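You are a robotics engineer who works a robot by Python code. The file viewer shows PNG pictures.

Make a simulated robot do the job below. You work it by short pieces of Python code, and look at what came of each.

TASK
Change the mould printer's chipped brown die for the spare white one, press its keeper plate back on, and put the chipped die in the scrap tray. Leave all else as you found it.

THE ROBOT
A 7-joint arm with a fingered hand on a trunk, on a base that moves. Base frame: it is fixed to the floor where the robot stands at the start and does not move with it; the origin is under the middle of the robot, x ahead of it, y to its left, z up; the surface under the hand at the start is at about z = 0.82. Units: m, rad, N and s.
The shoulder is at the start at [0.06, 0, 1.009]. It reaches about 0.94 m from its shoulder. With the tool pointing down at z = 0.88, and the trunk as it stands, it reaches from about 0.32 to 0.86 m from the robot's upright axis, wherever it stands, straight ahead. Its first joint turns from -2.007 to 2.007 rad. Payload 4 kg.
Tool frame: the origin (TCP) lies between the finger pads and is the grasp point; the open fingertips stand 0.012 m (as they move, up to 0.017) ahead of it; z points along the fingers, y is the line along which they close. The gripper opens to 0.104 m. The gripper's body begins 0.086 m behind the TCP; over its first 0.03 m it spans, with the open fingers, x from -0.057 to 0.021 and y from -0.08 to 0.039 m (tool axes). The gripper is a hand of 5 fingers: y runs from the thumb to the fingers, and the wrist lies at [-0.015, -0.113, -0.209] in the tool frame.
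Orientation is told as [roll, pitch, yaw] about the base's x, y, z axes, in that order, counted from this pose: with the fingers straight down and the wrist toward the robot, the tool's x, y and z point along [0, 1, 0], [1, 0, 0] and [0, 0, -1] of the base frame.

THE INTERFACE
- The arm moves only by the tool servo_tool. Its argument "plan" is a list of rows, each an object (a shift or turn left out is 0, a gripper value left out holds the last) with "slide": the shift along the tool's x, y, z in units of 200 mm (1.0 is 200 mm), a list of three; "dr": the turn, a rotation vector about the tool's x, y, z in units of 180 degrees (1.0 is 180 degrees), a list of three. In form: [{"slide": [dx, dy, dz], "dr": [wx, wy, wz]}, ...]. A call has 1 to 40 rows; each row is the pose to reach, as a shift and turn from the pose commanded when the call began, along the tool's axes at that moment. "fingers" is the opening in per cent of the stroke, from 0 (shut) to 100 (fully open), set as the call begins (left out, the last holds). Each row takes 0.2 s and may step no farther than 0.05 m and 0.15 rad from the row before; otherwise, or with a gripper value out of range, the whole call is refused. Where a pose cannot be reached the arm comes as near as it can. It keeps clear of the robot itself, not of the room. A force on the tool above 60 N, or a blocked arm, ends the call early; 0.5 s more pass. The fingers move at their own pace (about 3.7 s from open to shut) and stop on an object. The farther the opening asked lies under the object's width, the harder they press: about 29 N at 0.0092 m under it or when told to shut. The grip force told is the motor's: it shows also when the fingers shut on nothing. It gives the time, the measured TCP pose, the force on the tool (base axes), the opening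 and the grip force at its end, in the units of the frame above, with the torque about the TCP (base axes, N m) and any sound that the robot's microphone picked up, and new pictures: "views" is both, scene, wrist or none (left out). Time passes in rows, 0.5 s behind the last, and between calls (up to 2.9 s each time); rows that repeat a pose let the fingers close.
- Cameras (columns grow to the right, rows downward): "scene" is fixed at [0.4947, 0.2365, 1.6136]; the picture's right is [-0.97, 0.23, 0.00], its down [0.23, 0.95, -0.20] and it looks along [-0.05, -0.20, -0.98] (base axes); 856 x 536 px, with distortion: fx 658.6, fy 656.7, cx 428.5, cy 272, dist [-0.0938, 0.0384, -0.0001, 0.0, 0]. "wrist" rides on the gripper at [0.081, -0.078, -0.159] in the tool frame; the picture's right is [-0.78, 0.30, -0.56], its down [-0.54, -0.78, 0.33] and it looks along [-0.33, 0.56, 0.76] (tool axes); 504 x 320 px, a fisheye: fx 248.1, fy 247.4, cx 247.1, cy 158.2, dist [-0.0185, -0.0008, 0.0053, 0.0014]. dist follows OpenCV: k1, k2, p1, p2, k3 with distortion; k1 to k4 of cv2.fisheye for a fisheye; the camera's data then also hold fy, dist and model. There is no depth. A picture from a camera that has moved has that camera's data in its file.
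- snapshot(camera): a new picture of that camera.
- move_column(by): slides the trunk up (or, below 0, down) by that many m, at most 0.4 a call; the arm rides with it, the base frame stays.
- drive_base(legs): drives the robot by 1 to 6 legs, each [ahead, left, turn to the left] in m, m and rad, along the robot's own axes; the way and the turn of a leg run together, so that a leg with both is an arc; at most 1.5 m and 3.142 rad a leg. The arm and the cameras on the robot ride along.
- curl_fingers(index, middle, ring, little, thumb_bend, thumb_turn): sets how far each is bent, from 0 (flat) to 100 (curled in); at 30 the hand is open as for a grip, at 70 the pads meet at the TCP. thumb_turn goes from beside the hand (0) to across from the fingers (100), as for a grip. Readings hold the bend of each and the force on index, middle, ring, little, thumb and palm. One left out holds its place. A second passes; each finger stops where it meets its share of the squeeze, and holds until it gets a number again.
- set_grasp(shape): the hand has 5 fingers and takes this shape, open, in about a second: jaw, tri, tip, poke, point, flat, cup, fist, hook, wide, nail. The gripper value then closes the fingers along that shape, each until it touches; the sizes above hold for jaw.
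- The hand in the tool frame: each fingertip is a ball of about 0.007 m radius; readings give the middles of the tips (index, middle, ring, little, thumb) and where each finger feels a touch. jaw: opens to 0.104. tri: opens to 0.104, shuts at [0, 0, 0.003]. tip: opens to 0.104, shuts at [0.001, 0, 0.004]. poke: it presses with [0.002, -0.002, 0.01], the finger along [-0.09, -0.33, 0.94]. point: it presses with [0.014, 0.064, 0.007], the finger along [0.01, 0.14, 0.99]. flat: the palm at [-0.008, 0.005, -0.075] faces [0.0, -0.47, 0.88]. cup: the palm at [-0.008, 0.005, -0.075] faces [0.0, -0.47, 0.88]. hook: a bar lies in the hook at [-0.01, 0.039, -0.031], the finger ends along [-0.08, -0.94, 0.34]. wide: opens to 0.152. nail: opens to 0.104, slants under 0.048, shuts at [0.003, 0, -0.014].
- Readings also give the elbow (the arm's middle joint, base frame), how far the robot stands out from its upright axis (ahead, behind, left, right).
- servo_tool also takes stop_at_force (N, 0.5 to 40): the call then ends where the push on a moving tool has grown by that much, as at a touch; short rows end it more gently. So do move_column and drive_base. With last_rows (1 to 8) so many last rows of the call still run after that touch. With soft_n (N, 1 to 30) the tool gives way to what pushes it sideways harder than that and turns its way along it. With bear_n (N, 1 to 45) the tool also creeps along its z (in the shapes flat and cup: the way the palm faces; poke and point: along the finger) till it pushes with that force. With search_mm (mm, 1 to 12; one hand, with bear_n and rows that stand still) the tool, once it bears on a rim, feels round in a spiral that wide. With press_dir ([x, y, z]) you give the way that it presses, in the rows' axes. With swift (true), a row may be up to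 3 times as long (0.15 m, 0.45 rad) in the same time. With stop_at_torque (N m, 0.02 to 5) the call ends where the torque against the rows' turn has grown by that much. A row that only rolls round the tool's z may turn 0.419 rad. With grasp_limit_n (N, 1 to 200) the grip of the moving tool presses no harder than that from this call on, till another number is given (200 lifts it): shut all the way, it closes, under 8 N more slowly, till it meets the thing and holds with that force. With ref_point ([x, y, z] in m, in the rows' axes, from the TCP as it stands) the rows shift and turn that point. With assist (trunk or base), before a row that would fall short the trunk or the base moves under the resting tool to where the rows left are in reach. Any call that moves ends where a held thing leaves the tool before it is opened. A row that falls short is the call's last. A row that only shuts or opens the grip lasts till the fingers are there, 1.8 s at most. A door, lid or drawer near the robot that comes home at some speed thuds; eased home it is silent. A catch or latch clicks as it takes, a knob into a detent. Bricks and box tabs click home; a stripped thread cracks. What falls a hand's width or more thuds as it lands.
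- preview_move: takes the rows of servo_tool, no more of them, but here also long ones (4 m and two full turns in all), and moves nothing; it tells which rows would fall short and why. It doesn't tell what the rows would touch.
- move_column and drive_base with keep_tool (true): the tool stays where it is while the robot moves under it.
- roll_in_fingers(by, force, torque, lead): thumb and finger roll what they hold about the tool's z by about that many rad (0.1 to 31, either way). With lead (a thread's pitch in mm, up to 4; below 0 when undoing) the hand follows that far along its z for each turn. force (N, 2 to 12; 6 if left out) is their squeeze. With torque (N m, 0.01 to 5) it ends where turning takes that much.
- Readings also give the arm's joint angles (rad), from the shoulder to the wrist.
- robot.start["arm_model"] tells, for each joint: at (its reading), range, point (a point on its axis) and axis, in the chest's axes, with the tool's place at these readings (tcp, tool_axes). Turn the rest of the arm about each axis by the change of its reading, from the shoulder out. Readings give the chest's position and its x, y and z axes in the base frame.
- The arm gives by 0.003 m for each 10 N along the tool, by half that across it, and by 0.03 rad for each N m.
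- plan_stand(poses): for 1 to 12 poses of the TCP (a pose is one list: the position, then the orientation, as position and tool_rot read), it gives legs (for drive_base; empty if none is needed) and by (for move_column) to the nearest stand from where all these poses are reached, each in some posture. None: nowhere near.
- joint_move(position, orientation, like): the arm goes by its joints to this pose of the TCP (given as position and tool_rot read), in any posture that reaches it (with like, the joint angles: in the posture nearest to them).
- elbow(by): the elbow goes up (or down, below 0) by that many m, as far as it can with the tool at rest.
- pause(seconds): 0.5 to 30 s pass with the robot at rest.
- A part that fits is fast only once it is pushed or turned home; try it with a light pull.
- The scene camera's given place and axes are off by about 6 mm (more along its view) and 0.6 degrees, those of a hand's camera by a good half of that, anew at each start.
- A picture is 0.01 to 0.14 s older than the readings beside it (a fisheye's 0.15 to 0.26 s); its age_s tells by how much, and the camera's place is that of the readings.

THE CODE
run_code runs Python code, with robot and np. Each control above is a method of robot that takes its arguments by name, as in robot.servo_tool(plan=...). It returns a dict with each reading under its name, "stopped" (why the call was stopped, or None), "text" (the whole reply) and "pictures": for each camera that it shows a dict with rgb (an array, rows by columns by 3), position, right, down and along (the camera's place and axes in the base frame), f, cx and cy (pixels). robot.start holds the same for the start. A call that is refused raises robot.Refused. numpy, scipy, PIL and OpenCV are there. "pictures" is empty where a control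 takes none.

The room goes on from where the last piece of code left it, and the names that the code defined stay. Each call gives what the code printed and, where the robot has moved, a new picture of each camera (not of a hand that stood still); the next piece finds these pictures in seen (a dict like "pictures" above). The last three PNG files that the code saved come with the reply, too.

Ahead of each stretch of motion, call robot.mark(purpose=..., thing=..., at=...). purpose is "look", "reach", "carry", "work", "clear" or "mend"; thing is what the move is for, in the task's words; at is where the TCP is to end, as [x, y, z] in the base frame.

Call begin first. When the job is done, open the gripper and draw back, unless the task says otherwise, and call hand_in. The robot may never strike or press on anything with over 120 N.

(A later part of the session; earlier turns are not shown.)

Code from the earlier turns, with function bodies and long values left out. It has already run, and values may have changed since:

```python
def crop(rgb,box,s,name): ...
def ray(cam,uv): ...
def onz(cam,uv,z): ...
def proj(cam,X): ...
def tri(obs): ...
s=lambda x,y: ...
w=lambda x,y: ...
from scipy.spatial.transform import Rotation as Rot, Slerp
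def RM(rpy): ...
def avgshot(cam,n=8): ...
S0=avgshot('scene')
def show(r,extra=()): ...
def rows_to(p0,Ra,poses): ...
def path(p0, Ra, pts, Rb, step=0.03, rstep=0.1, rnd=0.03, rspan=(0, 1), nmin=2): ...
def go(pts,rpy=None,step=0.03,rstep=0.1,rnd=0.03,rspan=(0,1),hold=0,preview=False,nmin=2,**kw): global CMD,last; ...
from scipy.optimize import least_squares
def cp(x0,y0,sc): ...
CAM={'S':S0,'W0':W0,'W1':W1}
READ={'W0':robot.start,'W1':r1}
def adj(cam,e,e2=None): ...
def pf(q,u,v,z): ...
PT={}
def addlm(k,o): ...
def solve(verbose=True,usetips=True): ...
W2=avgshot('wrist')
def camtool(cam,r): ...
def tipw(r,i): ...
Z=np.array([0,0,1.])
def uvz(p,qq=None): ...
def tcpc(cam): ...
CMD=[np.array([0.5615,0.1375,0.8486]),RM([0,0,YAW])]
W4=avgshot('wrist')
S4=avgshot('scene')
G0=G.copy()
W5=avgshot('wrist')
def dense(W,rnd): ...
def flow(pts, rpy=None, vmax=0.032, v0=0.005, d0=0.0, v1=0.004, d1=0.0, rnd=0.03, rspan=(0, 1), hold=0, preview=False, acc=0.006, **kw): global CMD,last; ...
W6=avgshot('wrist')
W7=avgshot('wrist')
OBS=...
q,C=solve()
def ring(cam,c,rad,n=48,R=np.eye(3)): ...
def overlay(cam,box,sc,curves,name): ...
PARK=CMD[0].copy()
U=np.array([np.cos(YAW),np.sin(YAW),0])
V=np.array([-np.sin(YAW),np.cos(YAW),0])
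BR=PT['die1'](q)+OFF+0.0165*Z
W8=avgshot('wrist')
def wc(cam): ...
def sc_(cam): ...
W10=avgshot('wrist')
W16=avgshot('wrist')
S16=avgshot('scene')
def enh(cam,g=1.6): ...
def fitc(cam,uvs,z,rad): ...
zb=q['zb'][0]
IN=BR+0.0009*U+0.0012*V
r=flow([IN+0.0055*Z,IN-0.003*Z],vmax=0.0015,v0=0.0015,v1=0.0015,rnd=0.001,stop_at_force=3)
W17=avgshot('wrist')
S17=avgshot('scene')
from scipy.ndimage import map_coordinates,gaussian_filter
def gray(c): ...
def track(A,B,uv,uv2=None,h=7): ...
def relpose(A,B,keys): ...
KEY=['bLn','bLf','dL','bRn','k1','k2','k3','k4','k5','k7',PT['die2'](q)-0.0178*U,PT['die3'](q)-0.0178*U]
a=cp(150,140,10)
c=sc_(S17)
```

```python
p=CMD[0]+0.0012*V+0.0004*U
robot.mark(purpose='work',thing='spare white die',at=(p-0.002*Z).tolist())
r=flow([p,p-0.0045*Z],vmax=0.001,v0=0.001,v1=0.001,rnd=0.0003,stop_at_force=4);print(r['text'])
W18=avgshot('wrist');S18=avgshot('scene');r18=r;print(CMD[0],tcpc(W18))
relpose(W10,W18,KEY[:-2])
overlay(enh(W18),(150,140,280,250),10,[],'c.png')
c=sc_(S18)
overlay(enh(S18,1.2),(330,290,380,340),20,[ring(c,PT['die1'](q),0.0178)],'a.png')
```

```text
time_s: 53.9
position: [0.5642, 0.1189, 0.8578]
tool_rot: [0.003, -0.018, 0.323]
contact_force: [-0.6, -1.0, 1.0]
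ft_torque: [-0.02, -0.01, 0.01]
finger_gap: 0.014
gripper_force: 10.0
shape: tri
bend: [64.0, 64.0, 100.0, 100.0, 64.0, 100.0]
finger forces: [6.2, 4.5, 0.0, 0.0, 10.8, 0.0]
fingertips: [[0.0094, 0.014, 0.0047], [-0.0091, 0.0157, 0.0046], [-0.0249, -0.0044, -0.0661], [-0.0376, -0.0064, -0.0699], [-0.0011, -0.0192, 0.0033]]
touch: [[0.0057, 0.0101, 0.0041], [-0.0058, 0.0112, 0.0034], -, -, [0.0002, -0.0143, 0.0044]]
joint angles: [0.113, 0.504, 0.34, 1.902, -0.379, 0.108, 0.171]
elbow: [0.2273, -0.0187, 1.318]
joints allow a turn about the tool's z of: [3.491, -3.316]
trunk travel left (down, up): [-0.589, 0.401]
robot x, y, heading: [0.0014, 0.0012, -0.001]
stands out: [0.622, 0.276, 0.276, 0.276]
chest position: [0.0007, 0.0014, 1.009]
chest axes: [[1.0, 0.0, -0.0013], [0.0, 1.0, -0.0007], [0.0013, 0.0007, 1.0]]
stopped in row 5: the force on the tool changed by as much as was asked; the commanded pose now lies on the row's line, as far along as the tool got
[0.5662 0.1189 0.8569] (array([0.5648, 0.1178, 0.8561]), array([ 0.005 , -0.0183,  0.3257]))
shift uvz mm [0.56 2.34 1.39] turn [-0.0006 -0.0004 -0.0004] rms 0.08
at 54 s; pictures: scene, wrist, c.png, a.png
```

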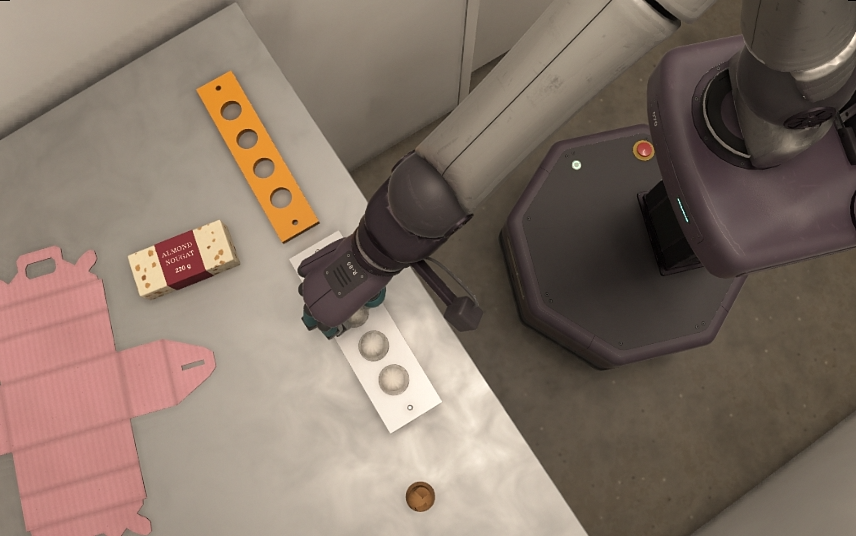

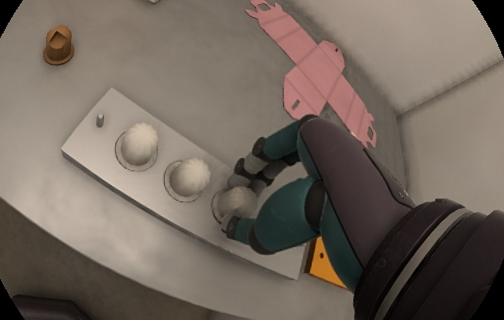

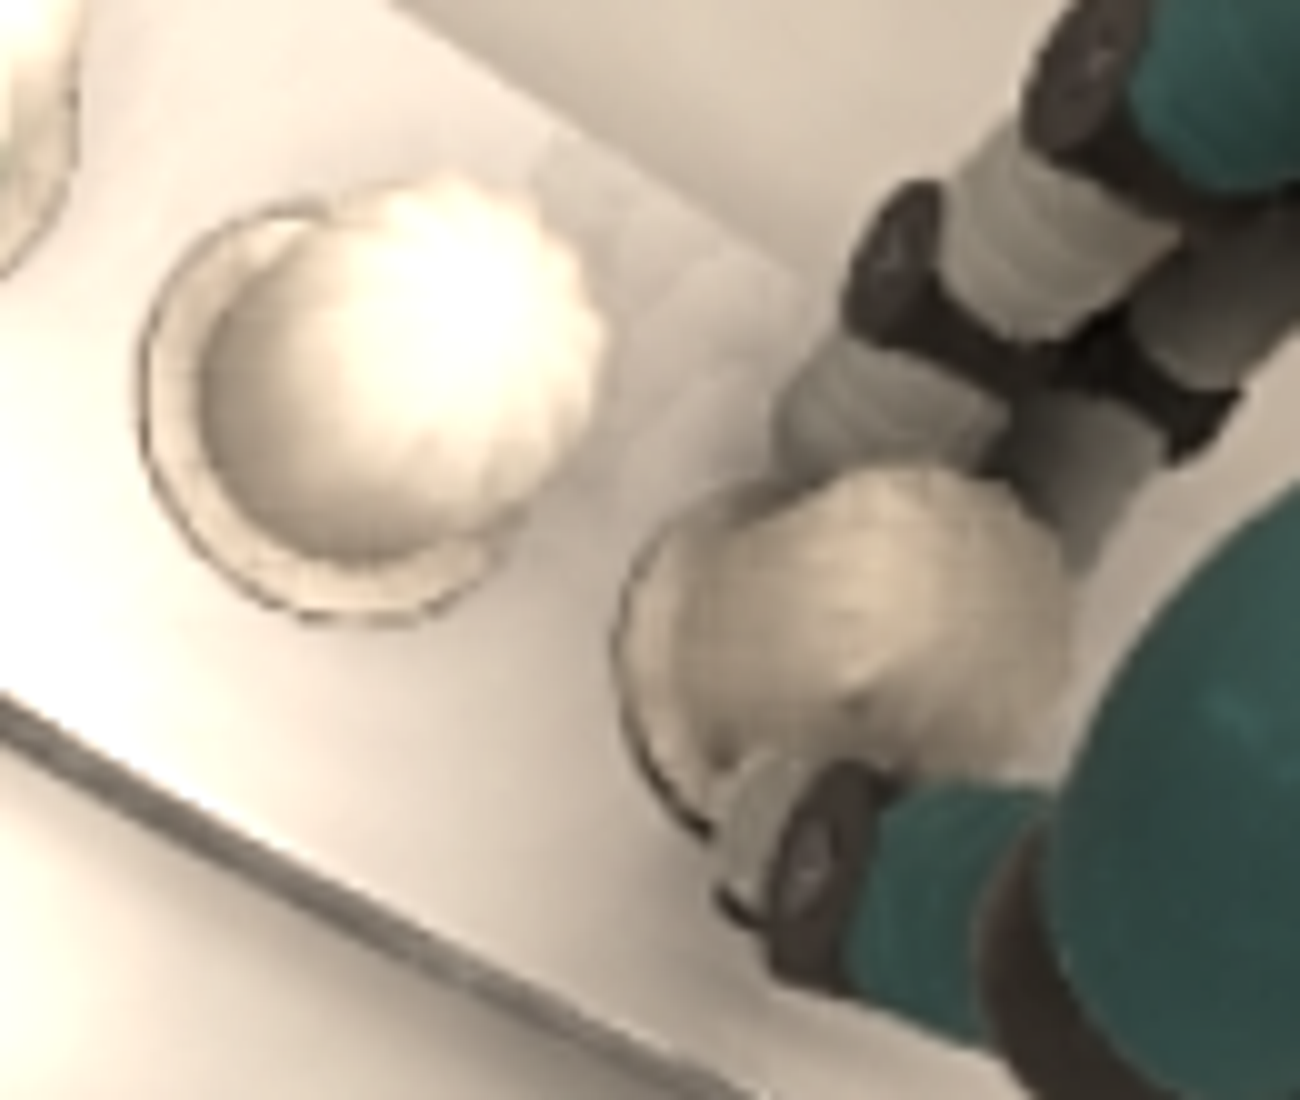

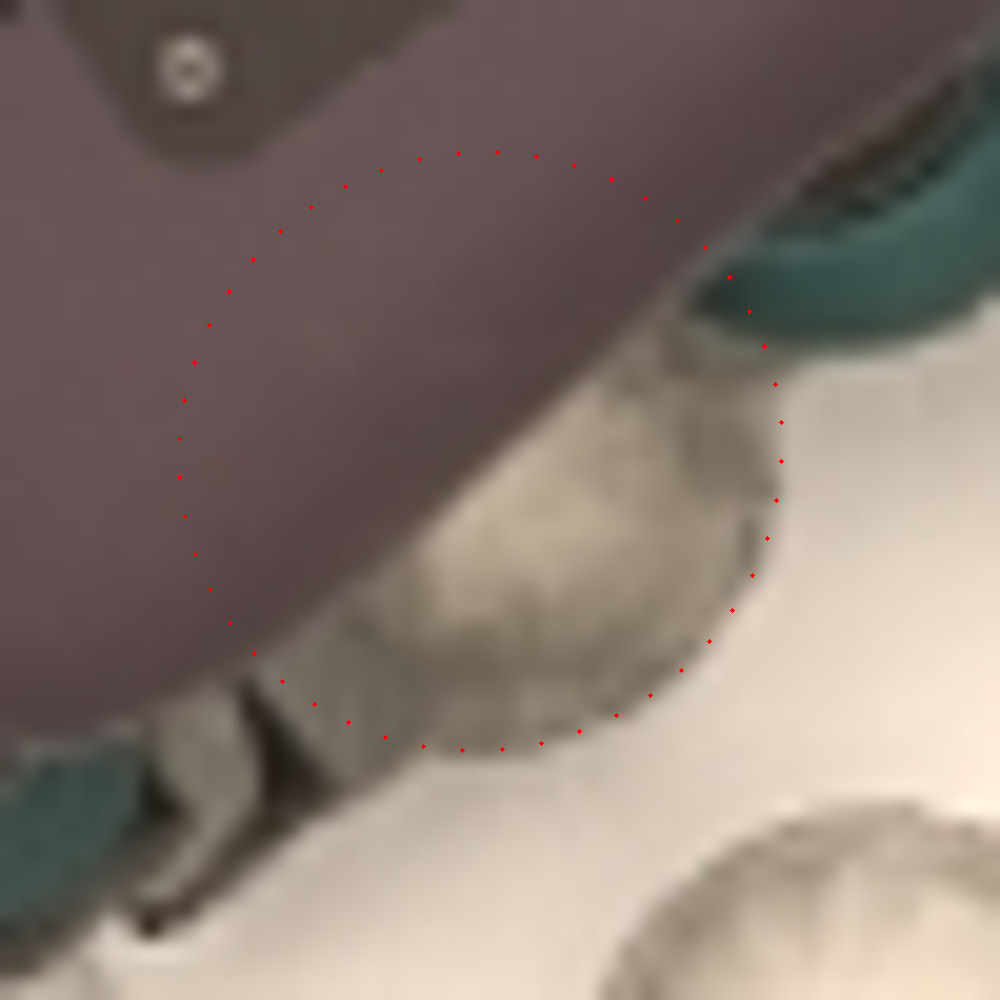

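```python
robot.mark(purpose='clear',thing='spare white die',at=CMD[0].tolist())
r=go(CMD[0],fingers=58,nmin=4);show(r,('touch',))
W19=avgshot('wrist');S19=avgshot('scene');r19=r;print(CMD[0],tcpc(W19))
relpose(W10,W19,KEY[:-2])
c=wc(W19)
overlay(enh(W19,1.3),(105,110,280,250),8,[np.vstack([ring(c,PT['die%d'%i](q),0.0133,24) for i in (1,2,3)]),np.vstack([ring(c,PT['die%d'%i](q)+0.022*Z,0.0133,24) for i in (1,2,3)])],'c.png')
overlay(enh(S19,1.1),(330,290,400,370),14,[],'a.png')
```

```text
stopped None | time_s 55.9 | position [0.5647, 0.1194, 0.8575] | tool_rot [0.003, -0.018, 0.323] | contact_force [0.2, -0.4, -0.1] | ft_torque [0.01, 0.03, 0.0] | finger_gap 0.0609 | gripper_force 0.1 | finger forces [0.0, 0.0, 0.0, 0.1, 0.0, 0.0] | touch None | 
[0.5662 0.1189 0.8569] (array([0.5652, 0.1183, 0.8559]), array([ 0.0053, -0.0185,  0.3258]))
shift uvz mm [1.06 2.91 1.2 ] turn [-0.0005 -0.     -0.0001] rms 0.07
at 56 s; pictures: scene, wrist, c.png, a.png
```

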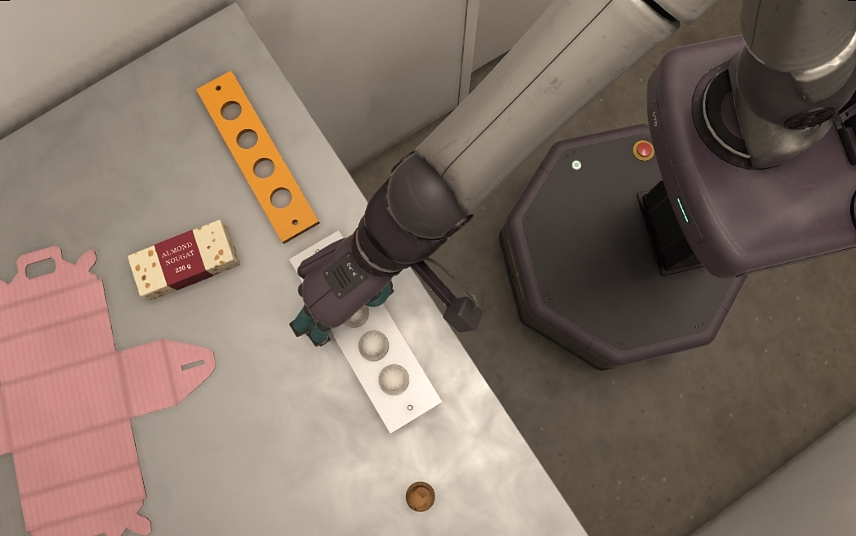

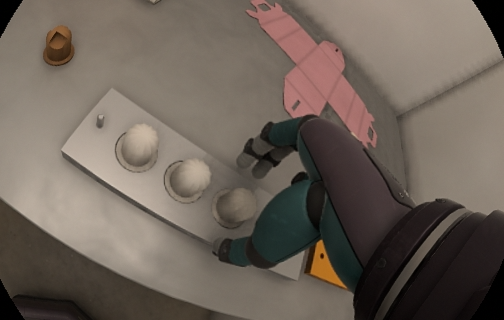

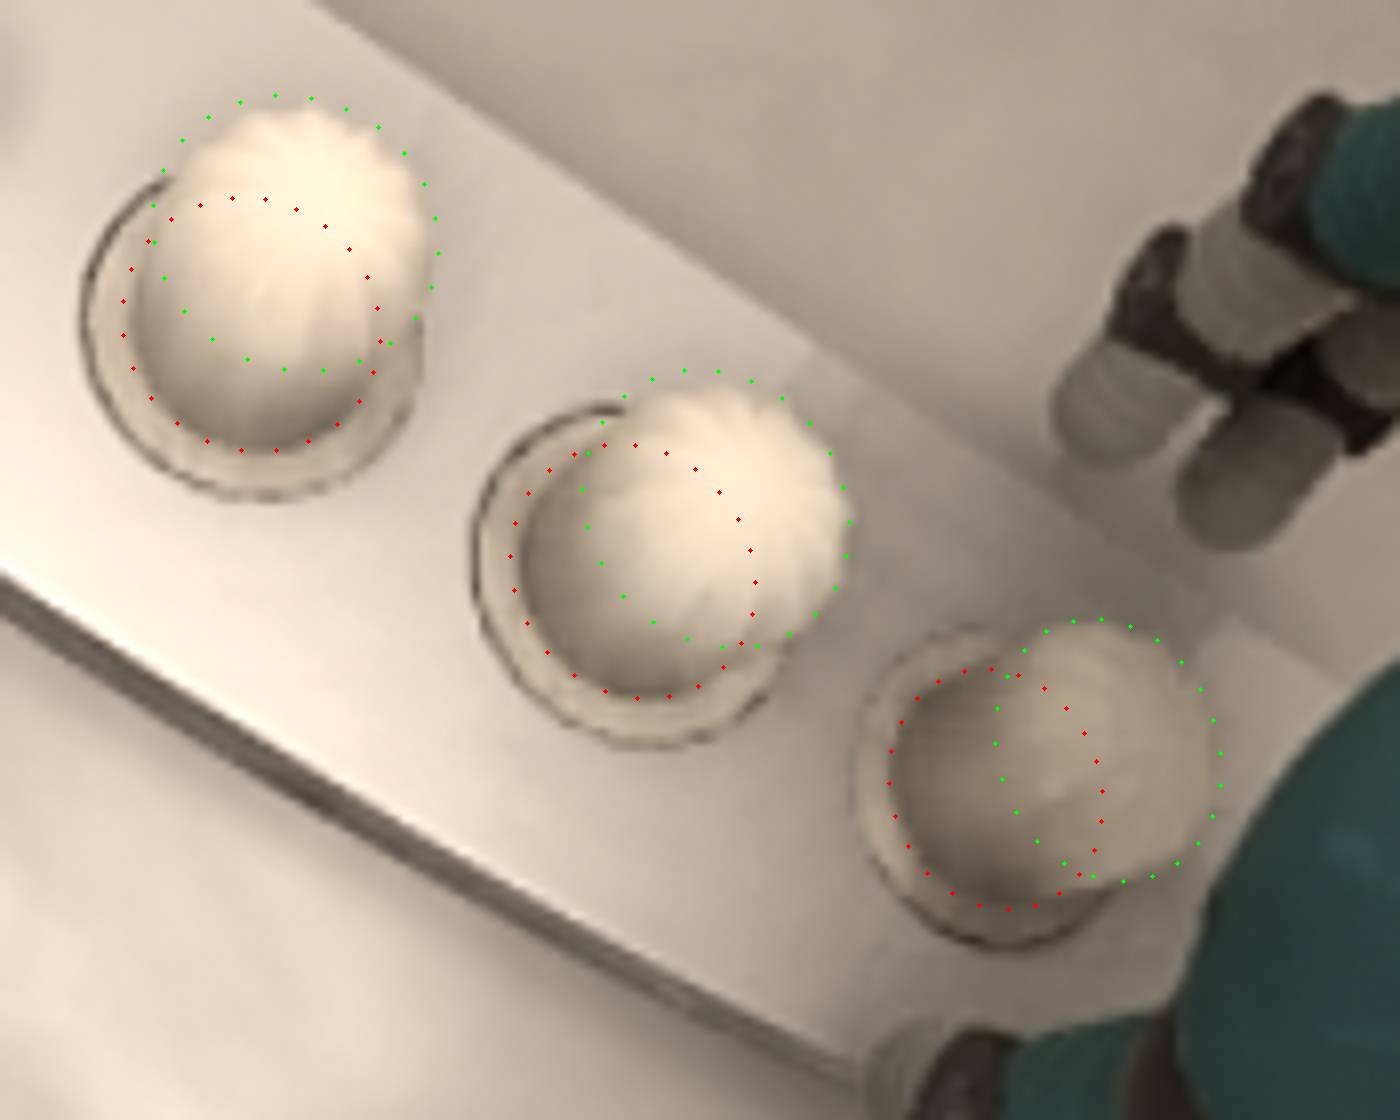

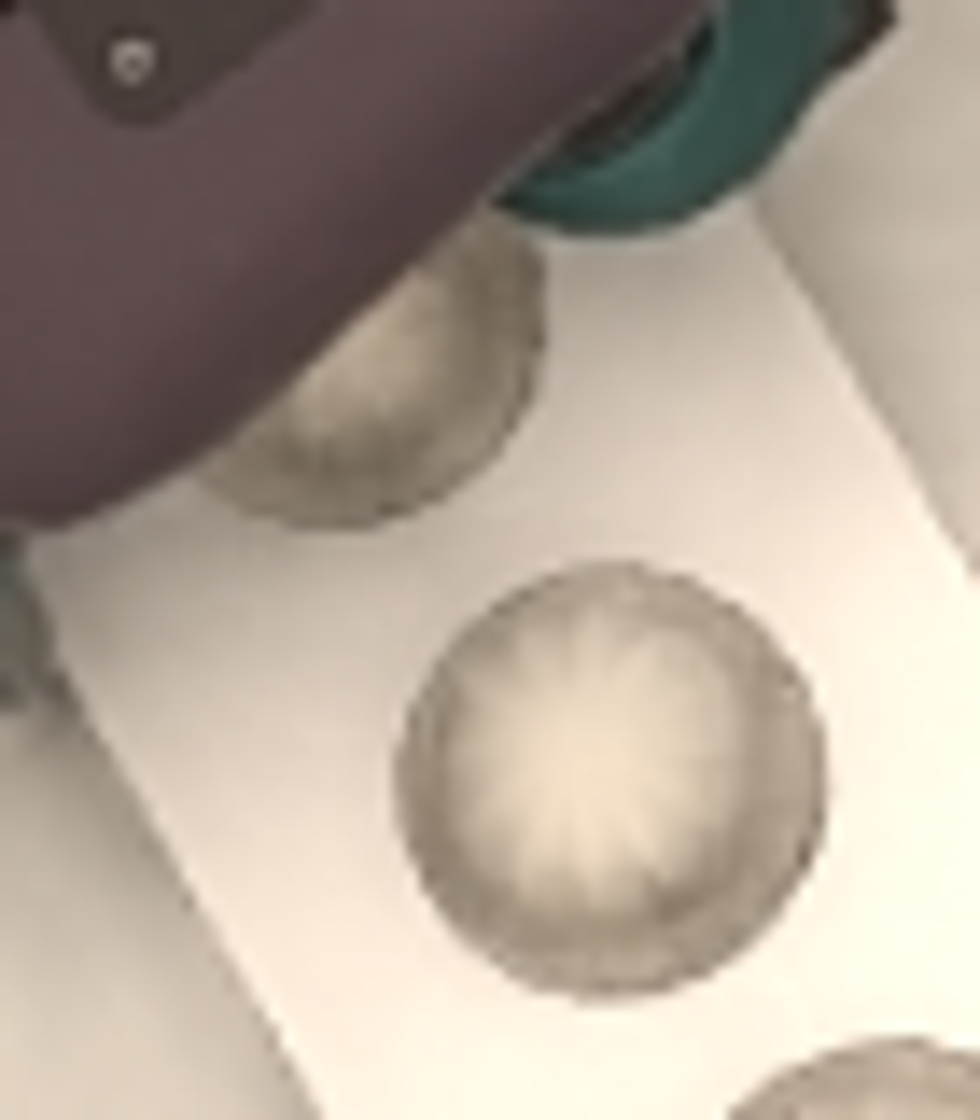

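```python
CMD[0]=BR+0.001*U+0.0029*V+0.0012*Z
a=cp(80,90,6)
PK={'pLf':a(294,42),'pLn':a(58,343),'hL':a(267,243),'pRn':a(1467,1124),'hR':a(1446,963)}
for k,u in PK.items(): print(k,[ (track(W7,B,np.array(u),h=5)[0]-u).round(2) for B in (W4,W5,W6,W8)])
PG=np.array([*PARK[:2],0.8332])
robot.mark(purpose='reach',thing='keeper plate',at=PG.tolist())
r=flow([[*CMD[0][:2],0.912],[*PG[:2],0.912],PG],v0=0.007,v1=0.003,d1=0.008,rnd=0.028);print(r['text'])
W20=avgshot('wrist');S20=avgshot('scene');r20=r;print(CMD[0],tcpc(W20))
KEY7=['bRf','bRn','dR','n1','n2','n3','n4','k6']
relpose(W7,W8,KEY7);relpose(W7,W20,KEY7)
for k,u in PK.items(): print(k,(track(W7,W20,np.array(u),h=5)[0]-u).round(2))
crop(W20['rgb'],(0,0,340,300),4,'c.png')
crop(S20['rgb'],(260,220,460,450),5,'a.png')
```

```text
pLf [array([-0.5 , -0.03]), array([ 0.5 , -0.48]), array([-2.42,  2.49]), array([-0.32,  0.5 ])]
pLn [array([0.32, 0.81]), array([0.62, 1.32]), array([-0.82,  3.88]), array([-0.28,  0.66])]
hL [array([  6., -25.]), array([0.93, 0.16]), array([-1.,  3.]), array([-0.27,  0.51])]
pRn [array([ 0.88, -1.67]), array([ 0.85, -1.1 ]), array([ 0.71, -2.19]), array([-0.05, -0.09])]
hR [array([-0.34, -1.4 ]), array([ 0.5 , -0.32]), array([ 0.5 , -1.97]), array([-0.02, -0.04])]
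time_s: 60.6
position: [0.6483, -0.1122, 0.8337]
tool_rot: [0.004, -0.02, 0.323]
contact_force: [-0.3, 0.5, 0.9]
ft_torque: [0.0, 0.01, -0.01]
finger_gap: 0.0609
gripper_force: 0.1
shape: tri
bend: [47.0, 47.0, 95.0, 96.0, 46.0, 100.0]
finger forces: [0.0, 0.1, 0.0, 0.0, 0.0, 0.0]
fingertips: [[0.0095, 0.0368, 0.0039], [-0.0094, 0.0374, 0.0045], [-0.0253, -0.0072, -0.0552], [-0.0364, -0.0078, -0.0621], [0.0001, -0.0384, 0.0026]]
joint angles: [0.81, 0.885, 0.735, 1.517, -0.281, 0.37, -0.525]
elbow: [0.2457, -0.1971, 1.233]
joints allow a turn about the tool's z of: [2.967, -1.92]
trunk travel left (down, up): [-0.589, 0.401]
robot x, y, heading: [0.0014, 0.0012, -0.001]
stands out: [0.719, 0.276, 0.276, 0.276]
chest position: [0.0015, -0.0002, 1.0092]
chest axes: [[1.0, 0.0, -0.0017], [0.0, 1.0, 0.0003], [0.0017, -0.0003, 1.0]]
[ 0.6482 -0.1102  0.8332] (array([ 0.6477, -0.1124,  0.833 ]), array([ 0.0054, -0.0205,  0.3226]))
shift uvz mm [-0.09  0.09  0.07] turn [ 0.0002 -0.0003 -0.0005] rms 0.03
shift uvz mm [ 0.09 -0.85  1.32] turn [-0.0009 -0.0001 -0.0007] rms 0.12
pLf [-1.87  1.22]
pLn [-1.32  0.9 ]
hL [-1.69  0.76]
pRn [-1.48 -0.6 ]
hR [-1.41 -0.24]
at 61 s; pictures: scene, wrist, c.png, a.png
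```

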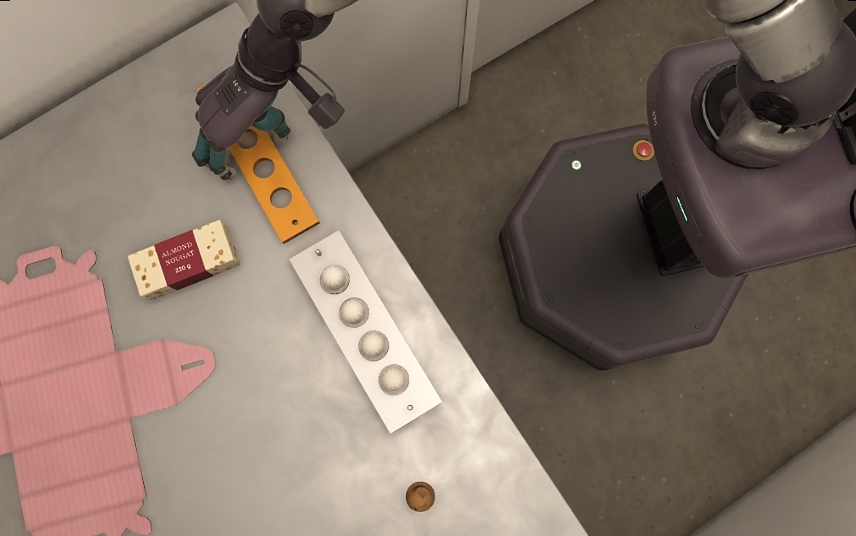

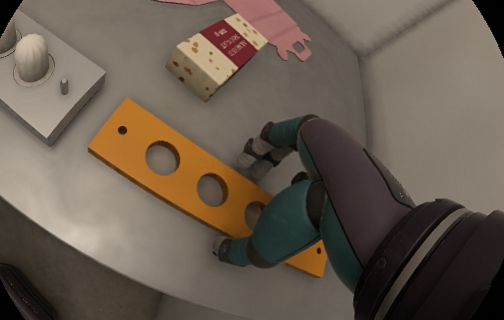

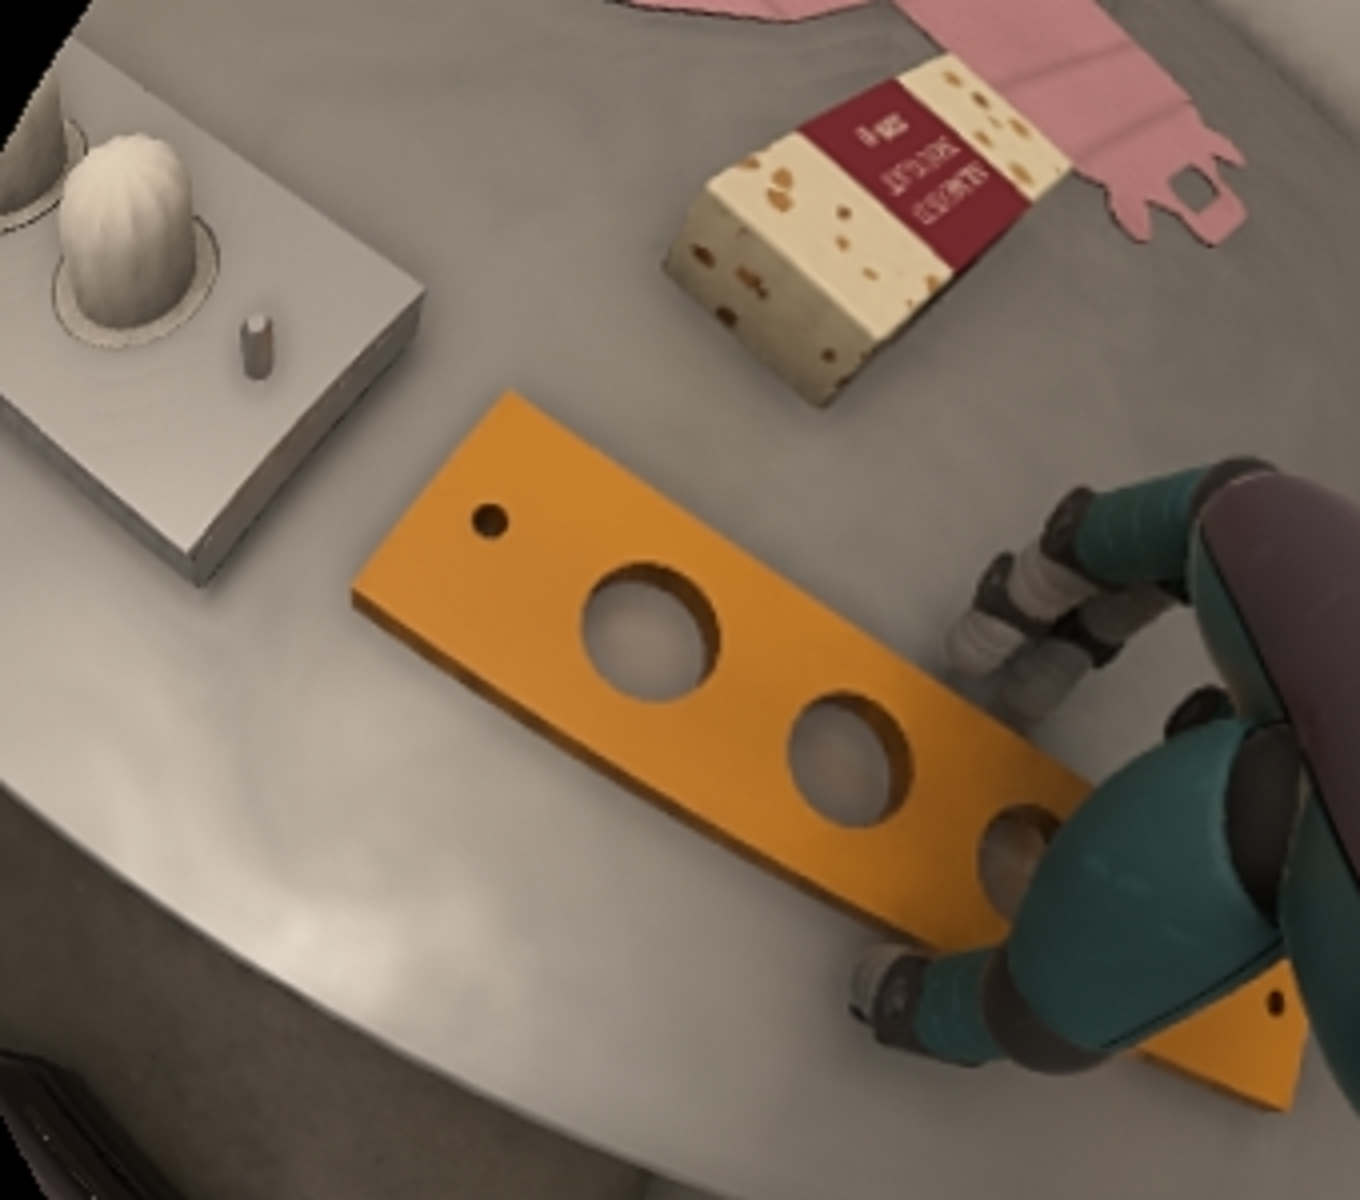

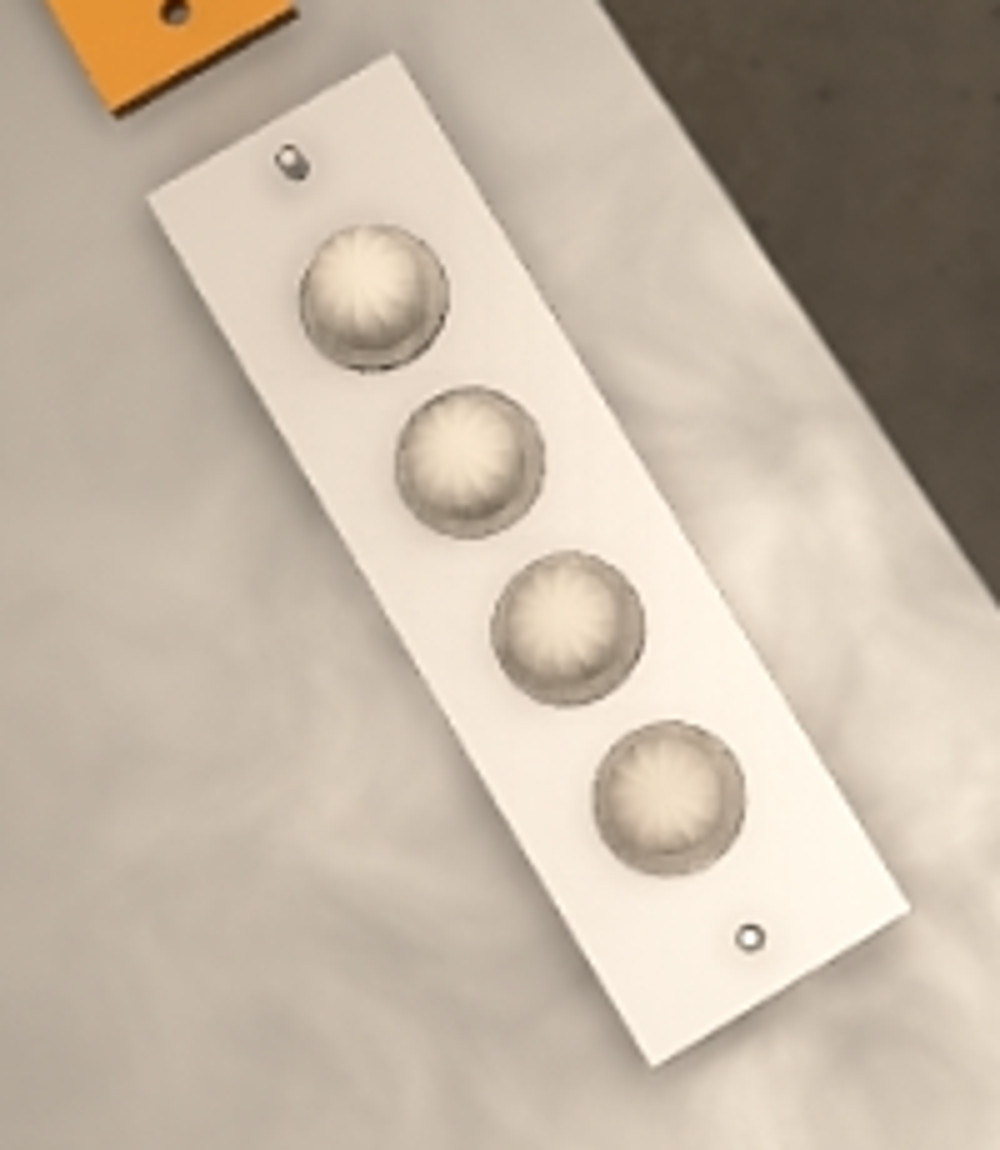

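```python
def orange(c):
    a=np.asarray(c['rgb'],float);return a[...,0]-a[...,2]
def platemodel():
    L,W_,D=q['L'][0],q['W'][0],q['D'][0];P_=[];N=[]
    for v in np.linspace(-L+0.003,L-0.003,80):
        for s_ in (1,-1): P_.append([s_*W_,v,0]);N.append([s_,0,0])
    for u in np.linspace(-W_+0.003,W_-0.003,20):
        for s_ in (1,-1): P_.append([u,s_*L,0]);N.append([0,s_,0])
    return np.array(P_),np.array(N,float)
def edges(cam,X,Nw,rng):
    og=gaussian_filter(orange(cam),0.5);p=proj(cam,X);T=np.cross(Nw,Z)
    t=proj(cam,X+0.001*T)-p;t/=np.linalg.norm(t,axis=1,keepdims=True);n=np.stack([t[:,1],-t[:,0]],1)
    n*=np.sign(((proj(cam,X+0.001*Nw)-p)*n).sum(1))[:,None]
    ss=np.arange(-rng,rng+.01,0.1);out=[]
    lum=np.asarray(cam['rgb'],float)[...,2]
    for i in range(len(X)):
        pts=p[i]+ss[:,None]*n[i];pr=map_coordinates(og,[pts[:,1],pts[:,0]],order=1)
        g=-gaussian_filter(np.gradient(pr),5)*10;j=g.argmax()
        if g[j]>18 and 4<j<len(ss)-5 and pr[0]>70: out.append((i,pts[j],n[i]))
    return out
def wmask(p): # not behind the hand in the wrist picture
    return (p[:,0]<208)|((p[:,0]<230)&(p[:,1]<200))|((p[:,0]>290)&(p[:,1]>262))
def platefit(cams,c0,R0_,smask=None):
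    Pm,Nm=platemodel();x=np.zeros(6)
    pose=lambda x:(c0+x[:3],Rot.from_rotvec(x[3:]).as_matrix()@R0_)
    for rng in (6,3,2):
        c,R=pose(x);E=[]
        for cam in cams:
            X=c+Pm@R.T;m=wmask(proj(cam,X)) if cam['model']=='fisheye' else (smask(Pm) if smask else (Pm[:,1]>0.03)|(Pm[:,1]<-0.10))
            idx=np.where(m)[0];e=edges(cam,X[m],(Nm@R.T)[m],rng)
            E.append((cam,idx[[a[0] for a in e]],np.array([a[1] for a in e]),np.array([a[2] for a in e])))
        def f(x):
            c,R=pose(x);return np.concatenate([((proj(cam,c+Pm[i]@R.T)-u)*n).sum(1) for cam,i,u,n in E]+[x[3:]/0.1])
        so=least_squares(f,x,x_scale=0.001,loss='soft_l1',f_scale=0.2);x=so.x
    c,R=pose(x);return c,R,so.fun.std(),[len(e[1]) for e in E]
RB=Rot.from_euler('z',q['c'][2]).as_matrix();CB=pf(q,0,0,q['zp'][0])
def rep(nm,res,W=None):
    c,R,e,n=res;print(nm,'uvz mm',(RB.T@(c-CB)*1000).round(2),'rot',Rot.from_matrix(RB.T@R).as_rotvec(),round(e,2),n,end=' ')
    if W is not None:
        t,rp=tcpc(W);print('in tool',(RM(rp).T@(c-t)*1000).round(2),end='')
    print()
rep('W4',platefit([wc(W4)],CB,RB),W4);rep('S4',platefit([sc_(S4)],CB,RB));rep('S0',platefit([sc_(S0)],CB,RB))
rep('W5',platefit([wc(W5)],CB+0.007*Z,RB),W5)
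for nm,Wx in (('W6',W6),('W7',W7),('W8',W8),('W20',W20)):
    rep(nm,platefit([wc(Wx)],CB+tcpc(Wx)[0]-tcpc(W4)[0],RB),Wx)
```

```text
W4 uvz mm [-0.23  0.73  0.07] rot [-0.0068 -0.0129 -0.003 ] 0.1 [94] in tool [-0.38 -0.68  2.26]
S4 uvz mm [-0.1   0.59  2.45] rot [-0.0002 -0.0072  0.0004] 0.06 [112] 
S0 uvz mm [-0.09  0.6   2.57] rot [ 0.0004 -0.0104  0.0004] 0.06 [112] 
W5 uvz mm [-0.8  -0.27  7.68] rot [-0.0086 -0.0088 -0.0074] 0.1 [89] in tool [-0.7  -1.25  2.35]
W6 uvz mm [   6.07 -264.49   -6.45] rot [-0.0086 -0.0177  0.0071] 0.1 [97] in tool [-0.62 -1.18  2.54]
W7 uvz mm [   4.75 -264.58  -18.24] rot [-0.0044 -0.0076 -0.0126] 0.07 [111] in tool [-0.19 -1.36  2.21]
W8 uvz mm [   4.43 -264.51  -18.33] rot [-0.0054 -0.0086 -0.0105] 0.08 [111] in tool [-0.18 -1.56  2.33]
W20 uvz mm [   5.06 -264.99  -19.2 ] rot [-0.0081 -0.0144 -0.0121] 0.08 [112] in tool [ 0.91 -1.61  3.67]
at 61 s; pictures: none, as the robot has not moved
```

```python
PG=CMD[0]+0.0009*V-0.0007*U-0.0009*Z
robot.mark(purpose='reach',thing='keeper plate',at=PG.tolist())
r=go(PG,fingers=30,grasp_limit_n=200,hold=4);show(r,('touch','fingertips'))
W21=avgshot('wrist');r21=r
rep('W21',platefit([wc(W21)],CB+tcpc(W21)[0]-tcpc(W4)[0],RB),W21)
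t=r['touch']
assert min(r['finger forces'][:2])>5 and all(t[i][2]<0.007 for i in (0,1,4))
robot.mark(purpose='carry',thing='keeper plate',at=G0.tolist())
r=flow([[*PG[:2],0.92],[*G0[:2],0.92],G0+0.034*Z],v0=0.005,v1=0.004,rnd=0.025,vmax=0.028);show(r,('touch',))
W22=avgshot('wrist');S22=avgshot('scene');r22=r;print(CMD[0],tcpc(W22))
rep('W',platefit([wc(W22)],CB+0.034*Z,RB),W22);rep('S',platefit([sc_(S22)],CB+0.034*Z,RB))
crop(W22['rgb'],(70,80,340,300),5,'c.png')
crop(S22['rgb'],(260,210,460,450),5,'a.png')
```

```text
stopped None | time_s 62.9 | position [0.6471, -0.1098, 0.8345] | tool_rot [0.004, -0.021, 0.324] | contact_force [0.5, -0.1, 3.9] | ft_torque [0.02, -0.06, 0.0] | finger_gap 0.0426 | gripper_force 20.8 | finger forces [9.4, 9.2, 0.0, 0.0, 18.1, 0.0] | touch [[0.0084, 0.025, 0.0054], [-0.0087, 0.0252, 0.0046], None, None, [-0.0002, -0.0267, 0.0039]] | fingertips [[0.0084, 0.0292, 0.0033], [-0.0088, 0.0284, 0.0039], [-0.0256, -0.0051, -0.0633], [-0.0365, -0.0062, -0.0672], [-0.0004, -0.0308, 0.0031]] | 
W21 uvz mm [   5.6  -264.68  -19.45] rot [-0.004  -0.0067 -0.0087] 0.08 [110] in tool [ 0.   -1.16  4.06]
stopped None | time_s 66.9 | position [0.5592, 0.1409, 0.885] | tool_rot [0.004, -0.02, 0.326] | contact_force [0.3, 0.3, -1.7] | ft_torque [0.0, 0.01, 0.0] | finger_gap 0.0374 | gripper_force 20.1 | finger forces [12.3, 11.8, 0.1, 0.0, 16.9, 0.1] | touch [[0.0119, 0.0271, 0.011], [-0.0068, 0.0276, 0.0127], None, None, [-0.0005, -0.0242, 0.0041]] | 
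[0.5586 0.1393 0.8858] (array([0.5588, 0.1392, 0.8858]), array([ 0.0046, -0.0217,  0.3235]))
W uvz mm [ 0.18 -0.31 33.34] rot [ 0.0346 -0.005   0.0304] 0.19 [102] in tool [-1.12 -1.6   3.89]
S uvz mm [ 3.03  2.15 35.18] rot [0.0527 0.0924 0.0341] 0.13 [112]
at 67 s; pictures: scene, wrist, c.png, a.png
```

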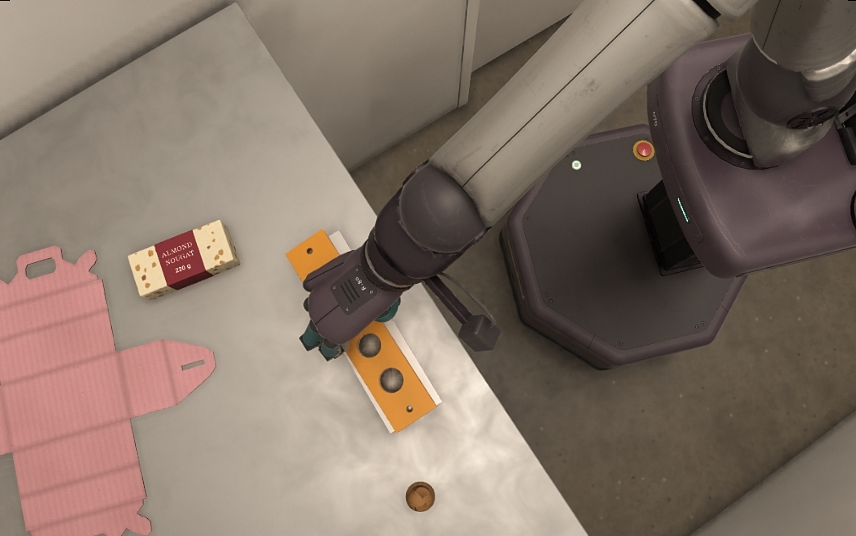

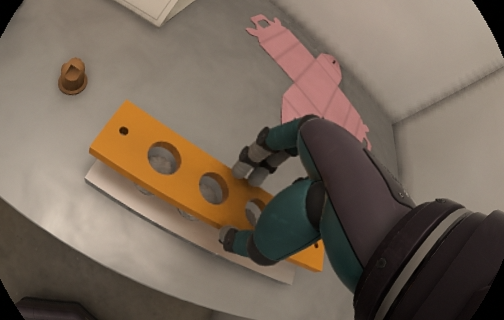

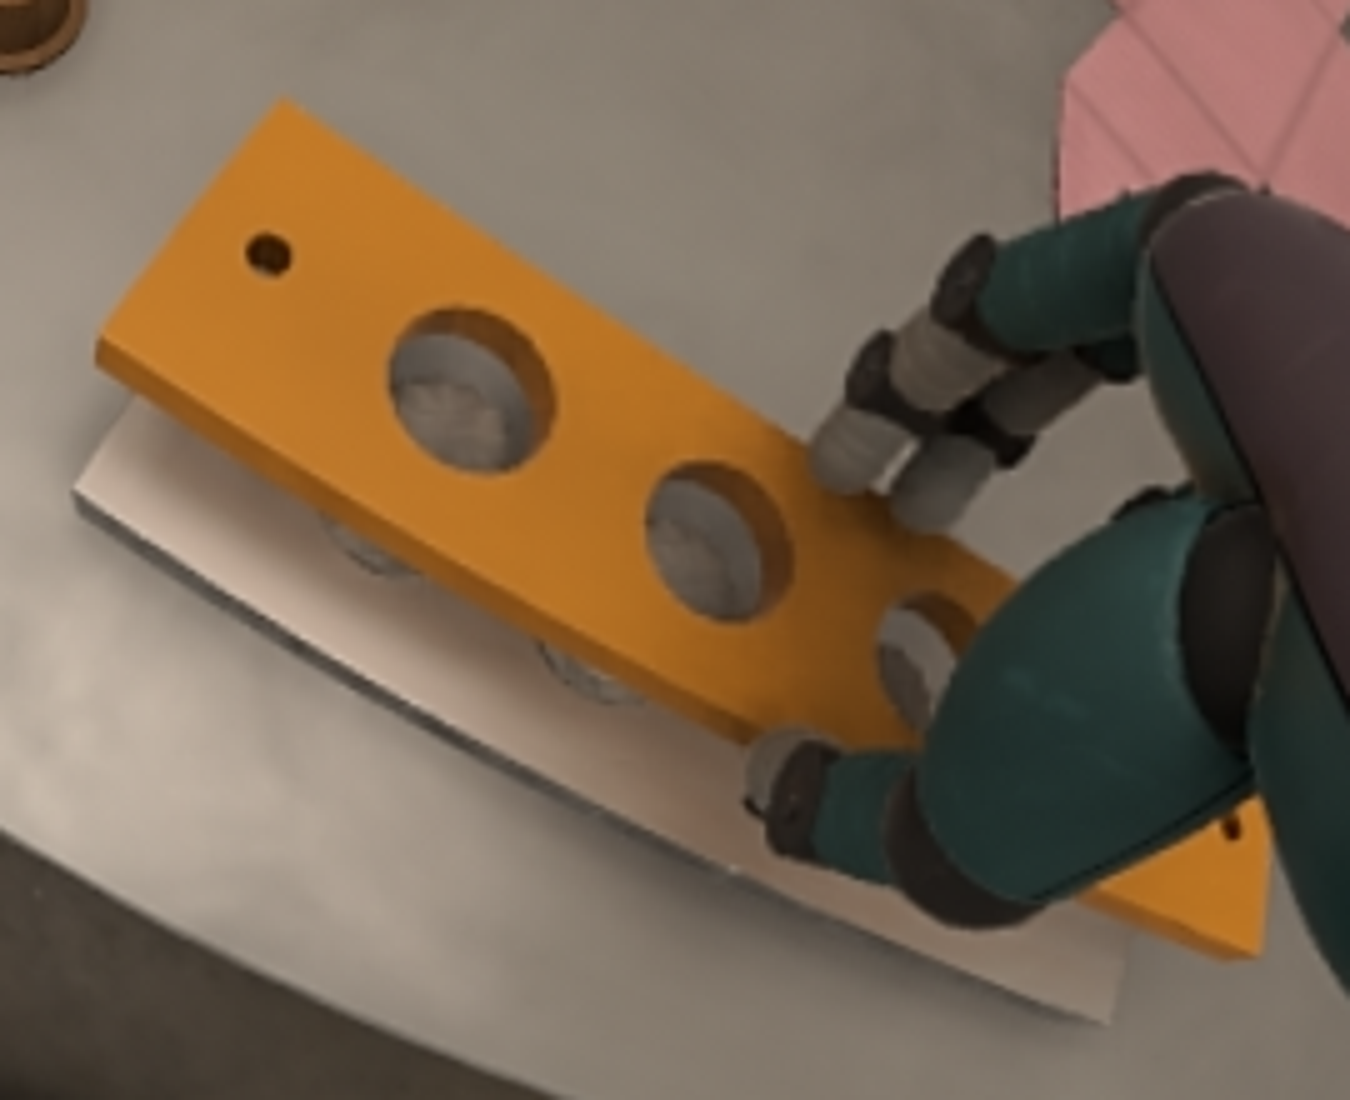

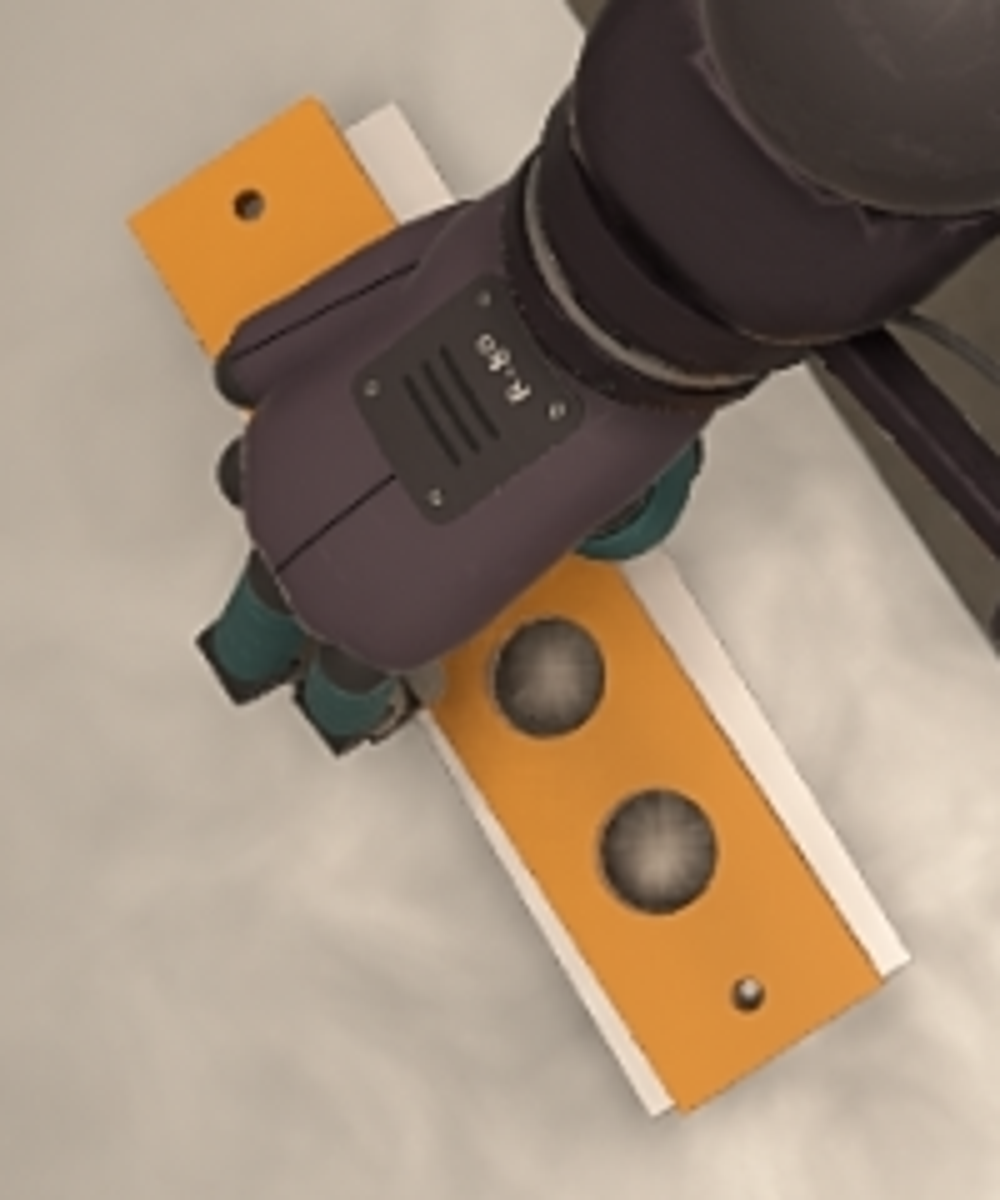

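```python
L_,W_,D_,TH=q['L'][0],q['W'][0],q['D'][0],0.0098
MP={'Lf':[W_,L_,0],'Ln':[-W_,L_,0],'Rf':[W_,-L_,0],'Rn':[-W_,-L_,0],'Lnb':[-W_,L_,-TH],'hL':[0,D_,0],'hR':[0,-D_,0],'h3':[0,0.069,0],'h2':[0,0.023,0]}
def pnp(obs,c0):
    def f(x):
        R=RB@Rot.from_rotvec(x[3:]).as_matrix()
        return np.concatenate([proj(cam,c0+x[:3]+R@np.array(MP[k]))-u for cam,k,u in obs])
    so=least_squares(f,np.zeros(6),x_scale=0.001)
    return c0+so.x[:3],RB@Rot.from_rotvec(so.x[3:]).as_matrix(),so.fun.std(),len(obs)
a=cp(70,80,5);b=cp(260,210,5)
CAM['W22']=W22;READ['W22']=r22
OBS+=[('W22','bLn',a(71,488)),('W22','bRn',a(1111,1026))]
for k in ('k1','k2','k3','k4','k7','k8'):
    u0=[o[2] for o in OBS if o[0]=='W2' and o[1]==k][0]
    u,e=track(W2,W22,np.array(u0),proj(wc(W22),PT[k](q)),h=4);print(k,e)
    if k!='k1':OBS.append(('W22',k,u))
q2,C2=solve(verbose=False);print(q2['eW22'],q2['c'],q2['zp'])
cw=C2['W22'];cs=C2['S']
ow=[(cw,k,a(*u)) for k,u in {'Lf':(283,95),'Ln':(98,334),'Lnb':(95,366),'hL':(268,254),'Rn':(1262,953),'h3':(472,390),'h2':(719,541),'hR':(1231,827)}.items()]
os_=[(cs,k,b(*u)) for k,u in {'Rf':(126,219),'Rn':(313,94),'hR':(248,204),'hL':(748,994),'Lf':(683,1115),'Ln':(886,982),'h2':(548,677),'h3':(657,851)}.items()]
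rep('w',pnp(ow,CB+0.03*Z),W22);rep('s',pnp(os_,CB+0.03*Z),W22);res=pnp(ow+os_,CB+0.03*Z);rep('both',res,W22)
print(r22['text'])
Wn=avgshot('wrist',2)
print([ (track(W22,Wn,np.array(o[2]),h=5)[0]-o[2]).round(2) for o in ow])
```

```text
k1 6.523669411273303
k2 1.0869705423757607
k3 0.522294969411384
k4 0.8783325020444016
k7 1.2257940266187972
k8 0.5722796161917192
[-0.0002  0.0002 -0.0001  0.0018  0.0006  0.0004] [0.5576 0.1378 0.3209] [0.8485]
w uvz mm [ 4.06  1.07 30.22] rot [0.0301 0.1028 0.0313] 0.29 8 in tool [0.23 2.21 7.11]
s uvz mm [ 3.18  1.77 31.91] rot [0.0375 0.0802 0.0338] 0.22 8 in tool [0.95 1.37 5.4 ]
both uvz mm [ 3.57  1.24 30.77] rot [0.0346 0.1056 0.0331] 0.37 16 in tool [0.41 1.73 6.54]
time_s: 66.9
position: [0.5592, 0.1409, 0.885]
tool_rot: [0.004, -0.02, 0.326]
contact_force: [0.3, 0.3, -1.7]
ft_torque: [0.0, 0.01, 0.0]
finger_gap: 0.0374
gripper_force: 20.1
shape: tri
bend: [55.0, 53.0, 100.0, 100.0, 58.0, 100.0]
finger forces: [12.3, 11.8, 0.1, 0.0, 16.9, 0.1]
fingertips: [[0.0092, 0.0268, 0.0042], [-0.0093, 0.0294, 0.0055], [-0.0254, -0.004, -0.0654], [-0.0368, -0.0047, -0.0698], [-0.0007, -0.0285, 0.0027]]
touch: [[0.0119, 0.0271, 0.011], [-0.0068, 0.0276, 0.0127], -, -, [-0.0005, -0.0242, 0.0041]]
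joint angles: [0.068, 0.438, 0.349, 1.895, -0.384, 0.178, 0.234]
elbow: [0.2046, -0.008, 1.3275]
joints allow a turn about the tool's z of: [3.316, -3.316]
trunk travel left (down, up): [-0.589, 0.401]
robot x, y, heading: [0.0014, 0.0012, -0.001]
stands out: [0.623, 0.276, 0.276, 0.276]
chest position: [0.0007, 0.0017, 1.0096]
chest axes: [[1.0, 0.0, -0.0015], [0.0, 1.0, -0.0009], [0.0015, 0.0009, 1.0]]
[array([-0.04,  0.02]), array([-0.01, -0.03]), array([-0.01,  0.03]), array([-0.01, -0.01]), array([-0.  , -0.04]), array([ 0.02, -0.01]), array([-0.04, -0.03]), array([0.  , 0.02])]
at 67 s; pictures: none, as the robot has not moved
```

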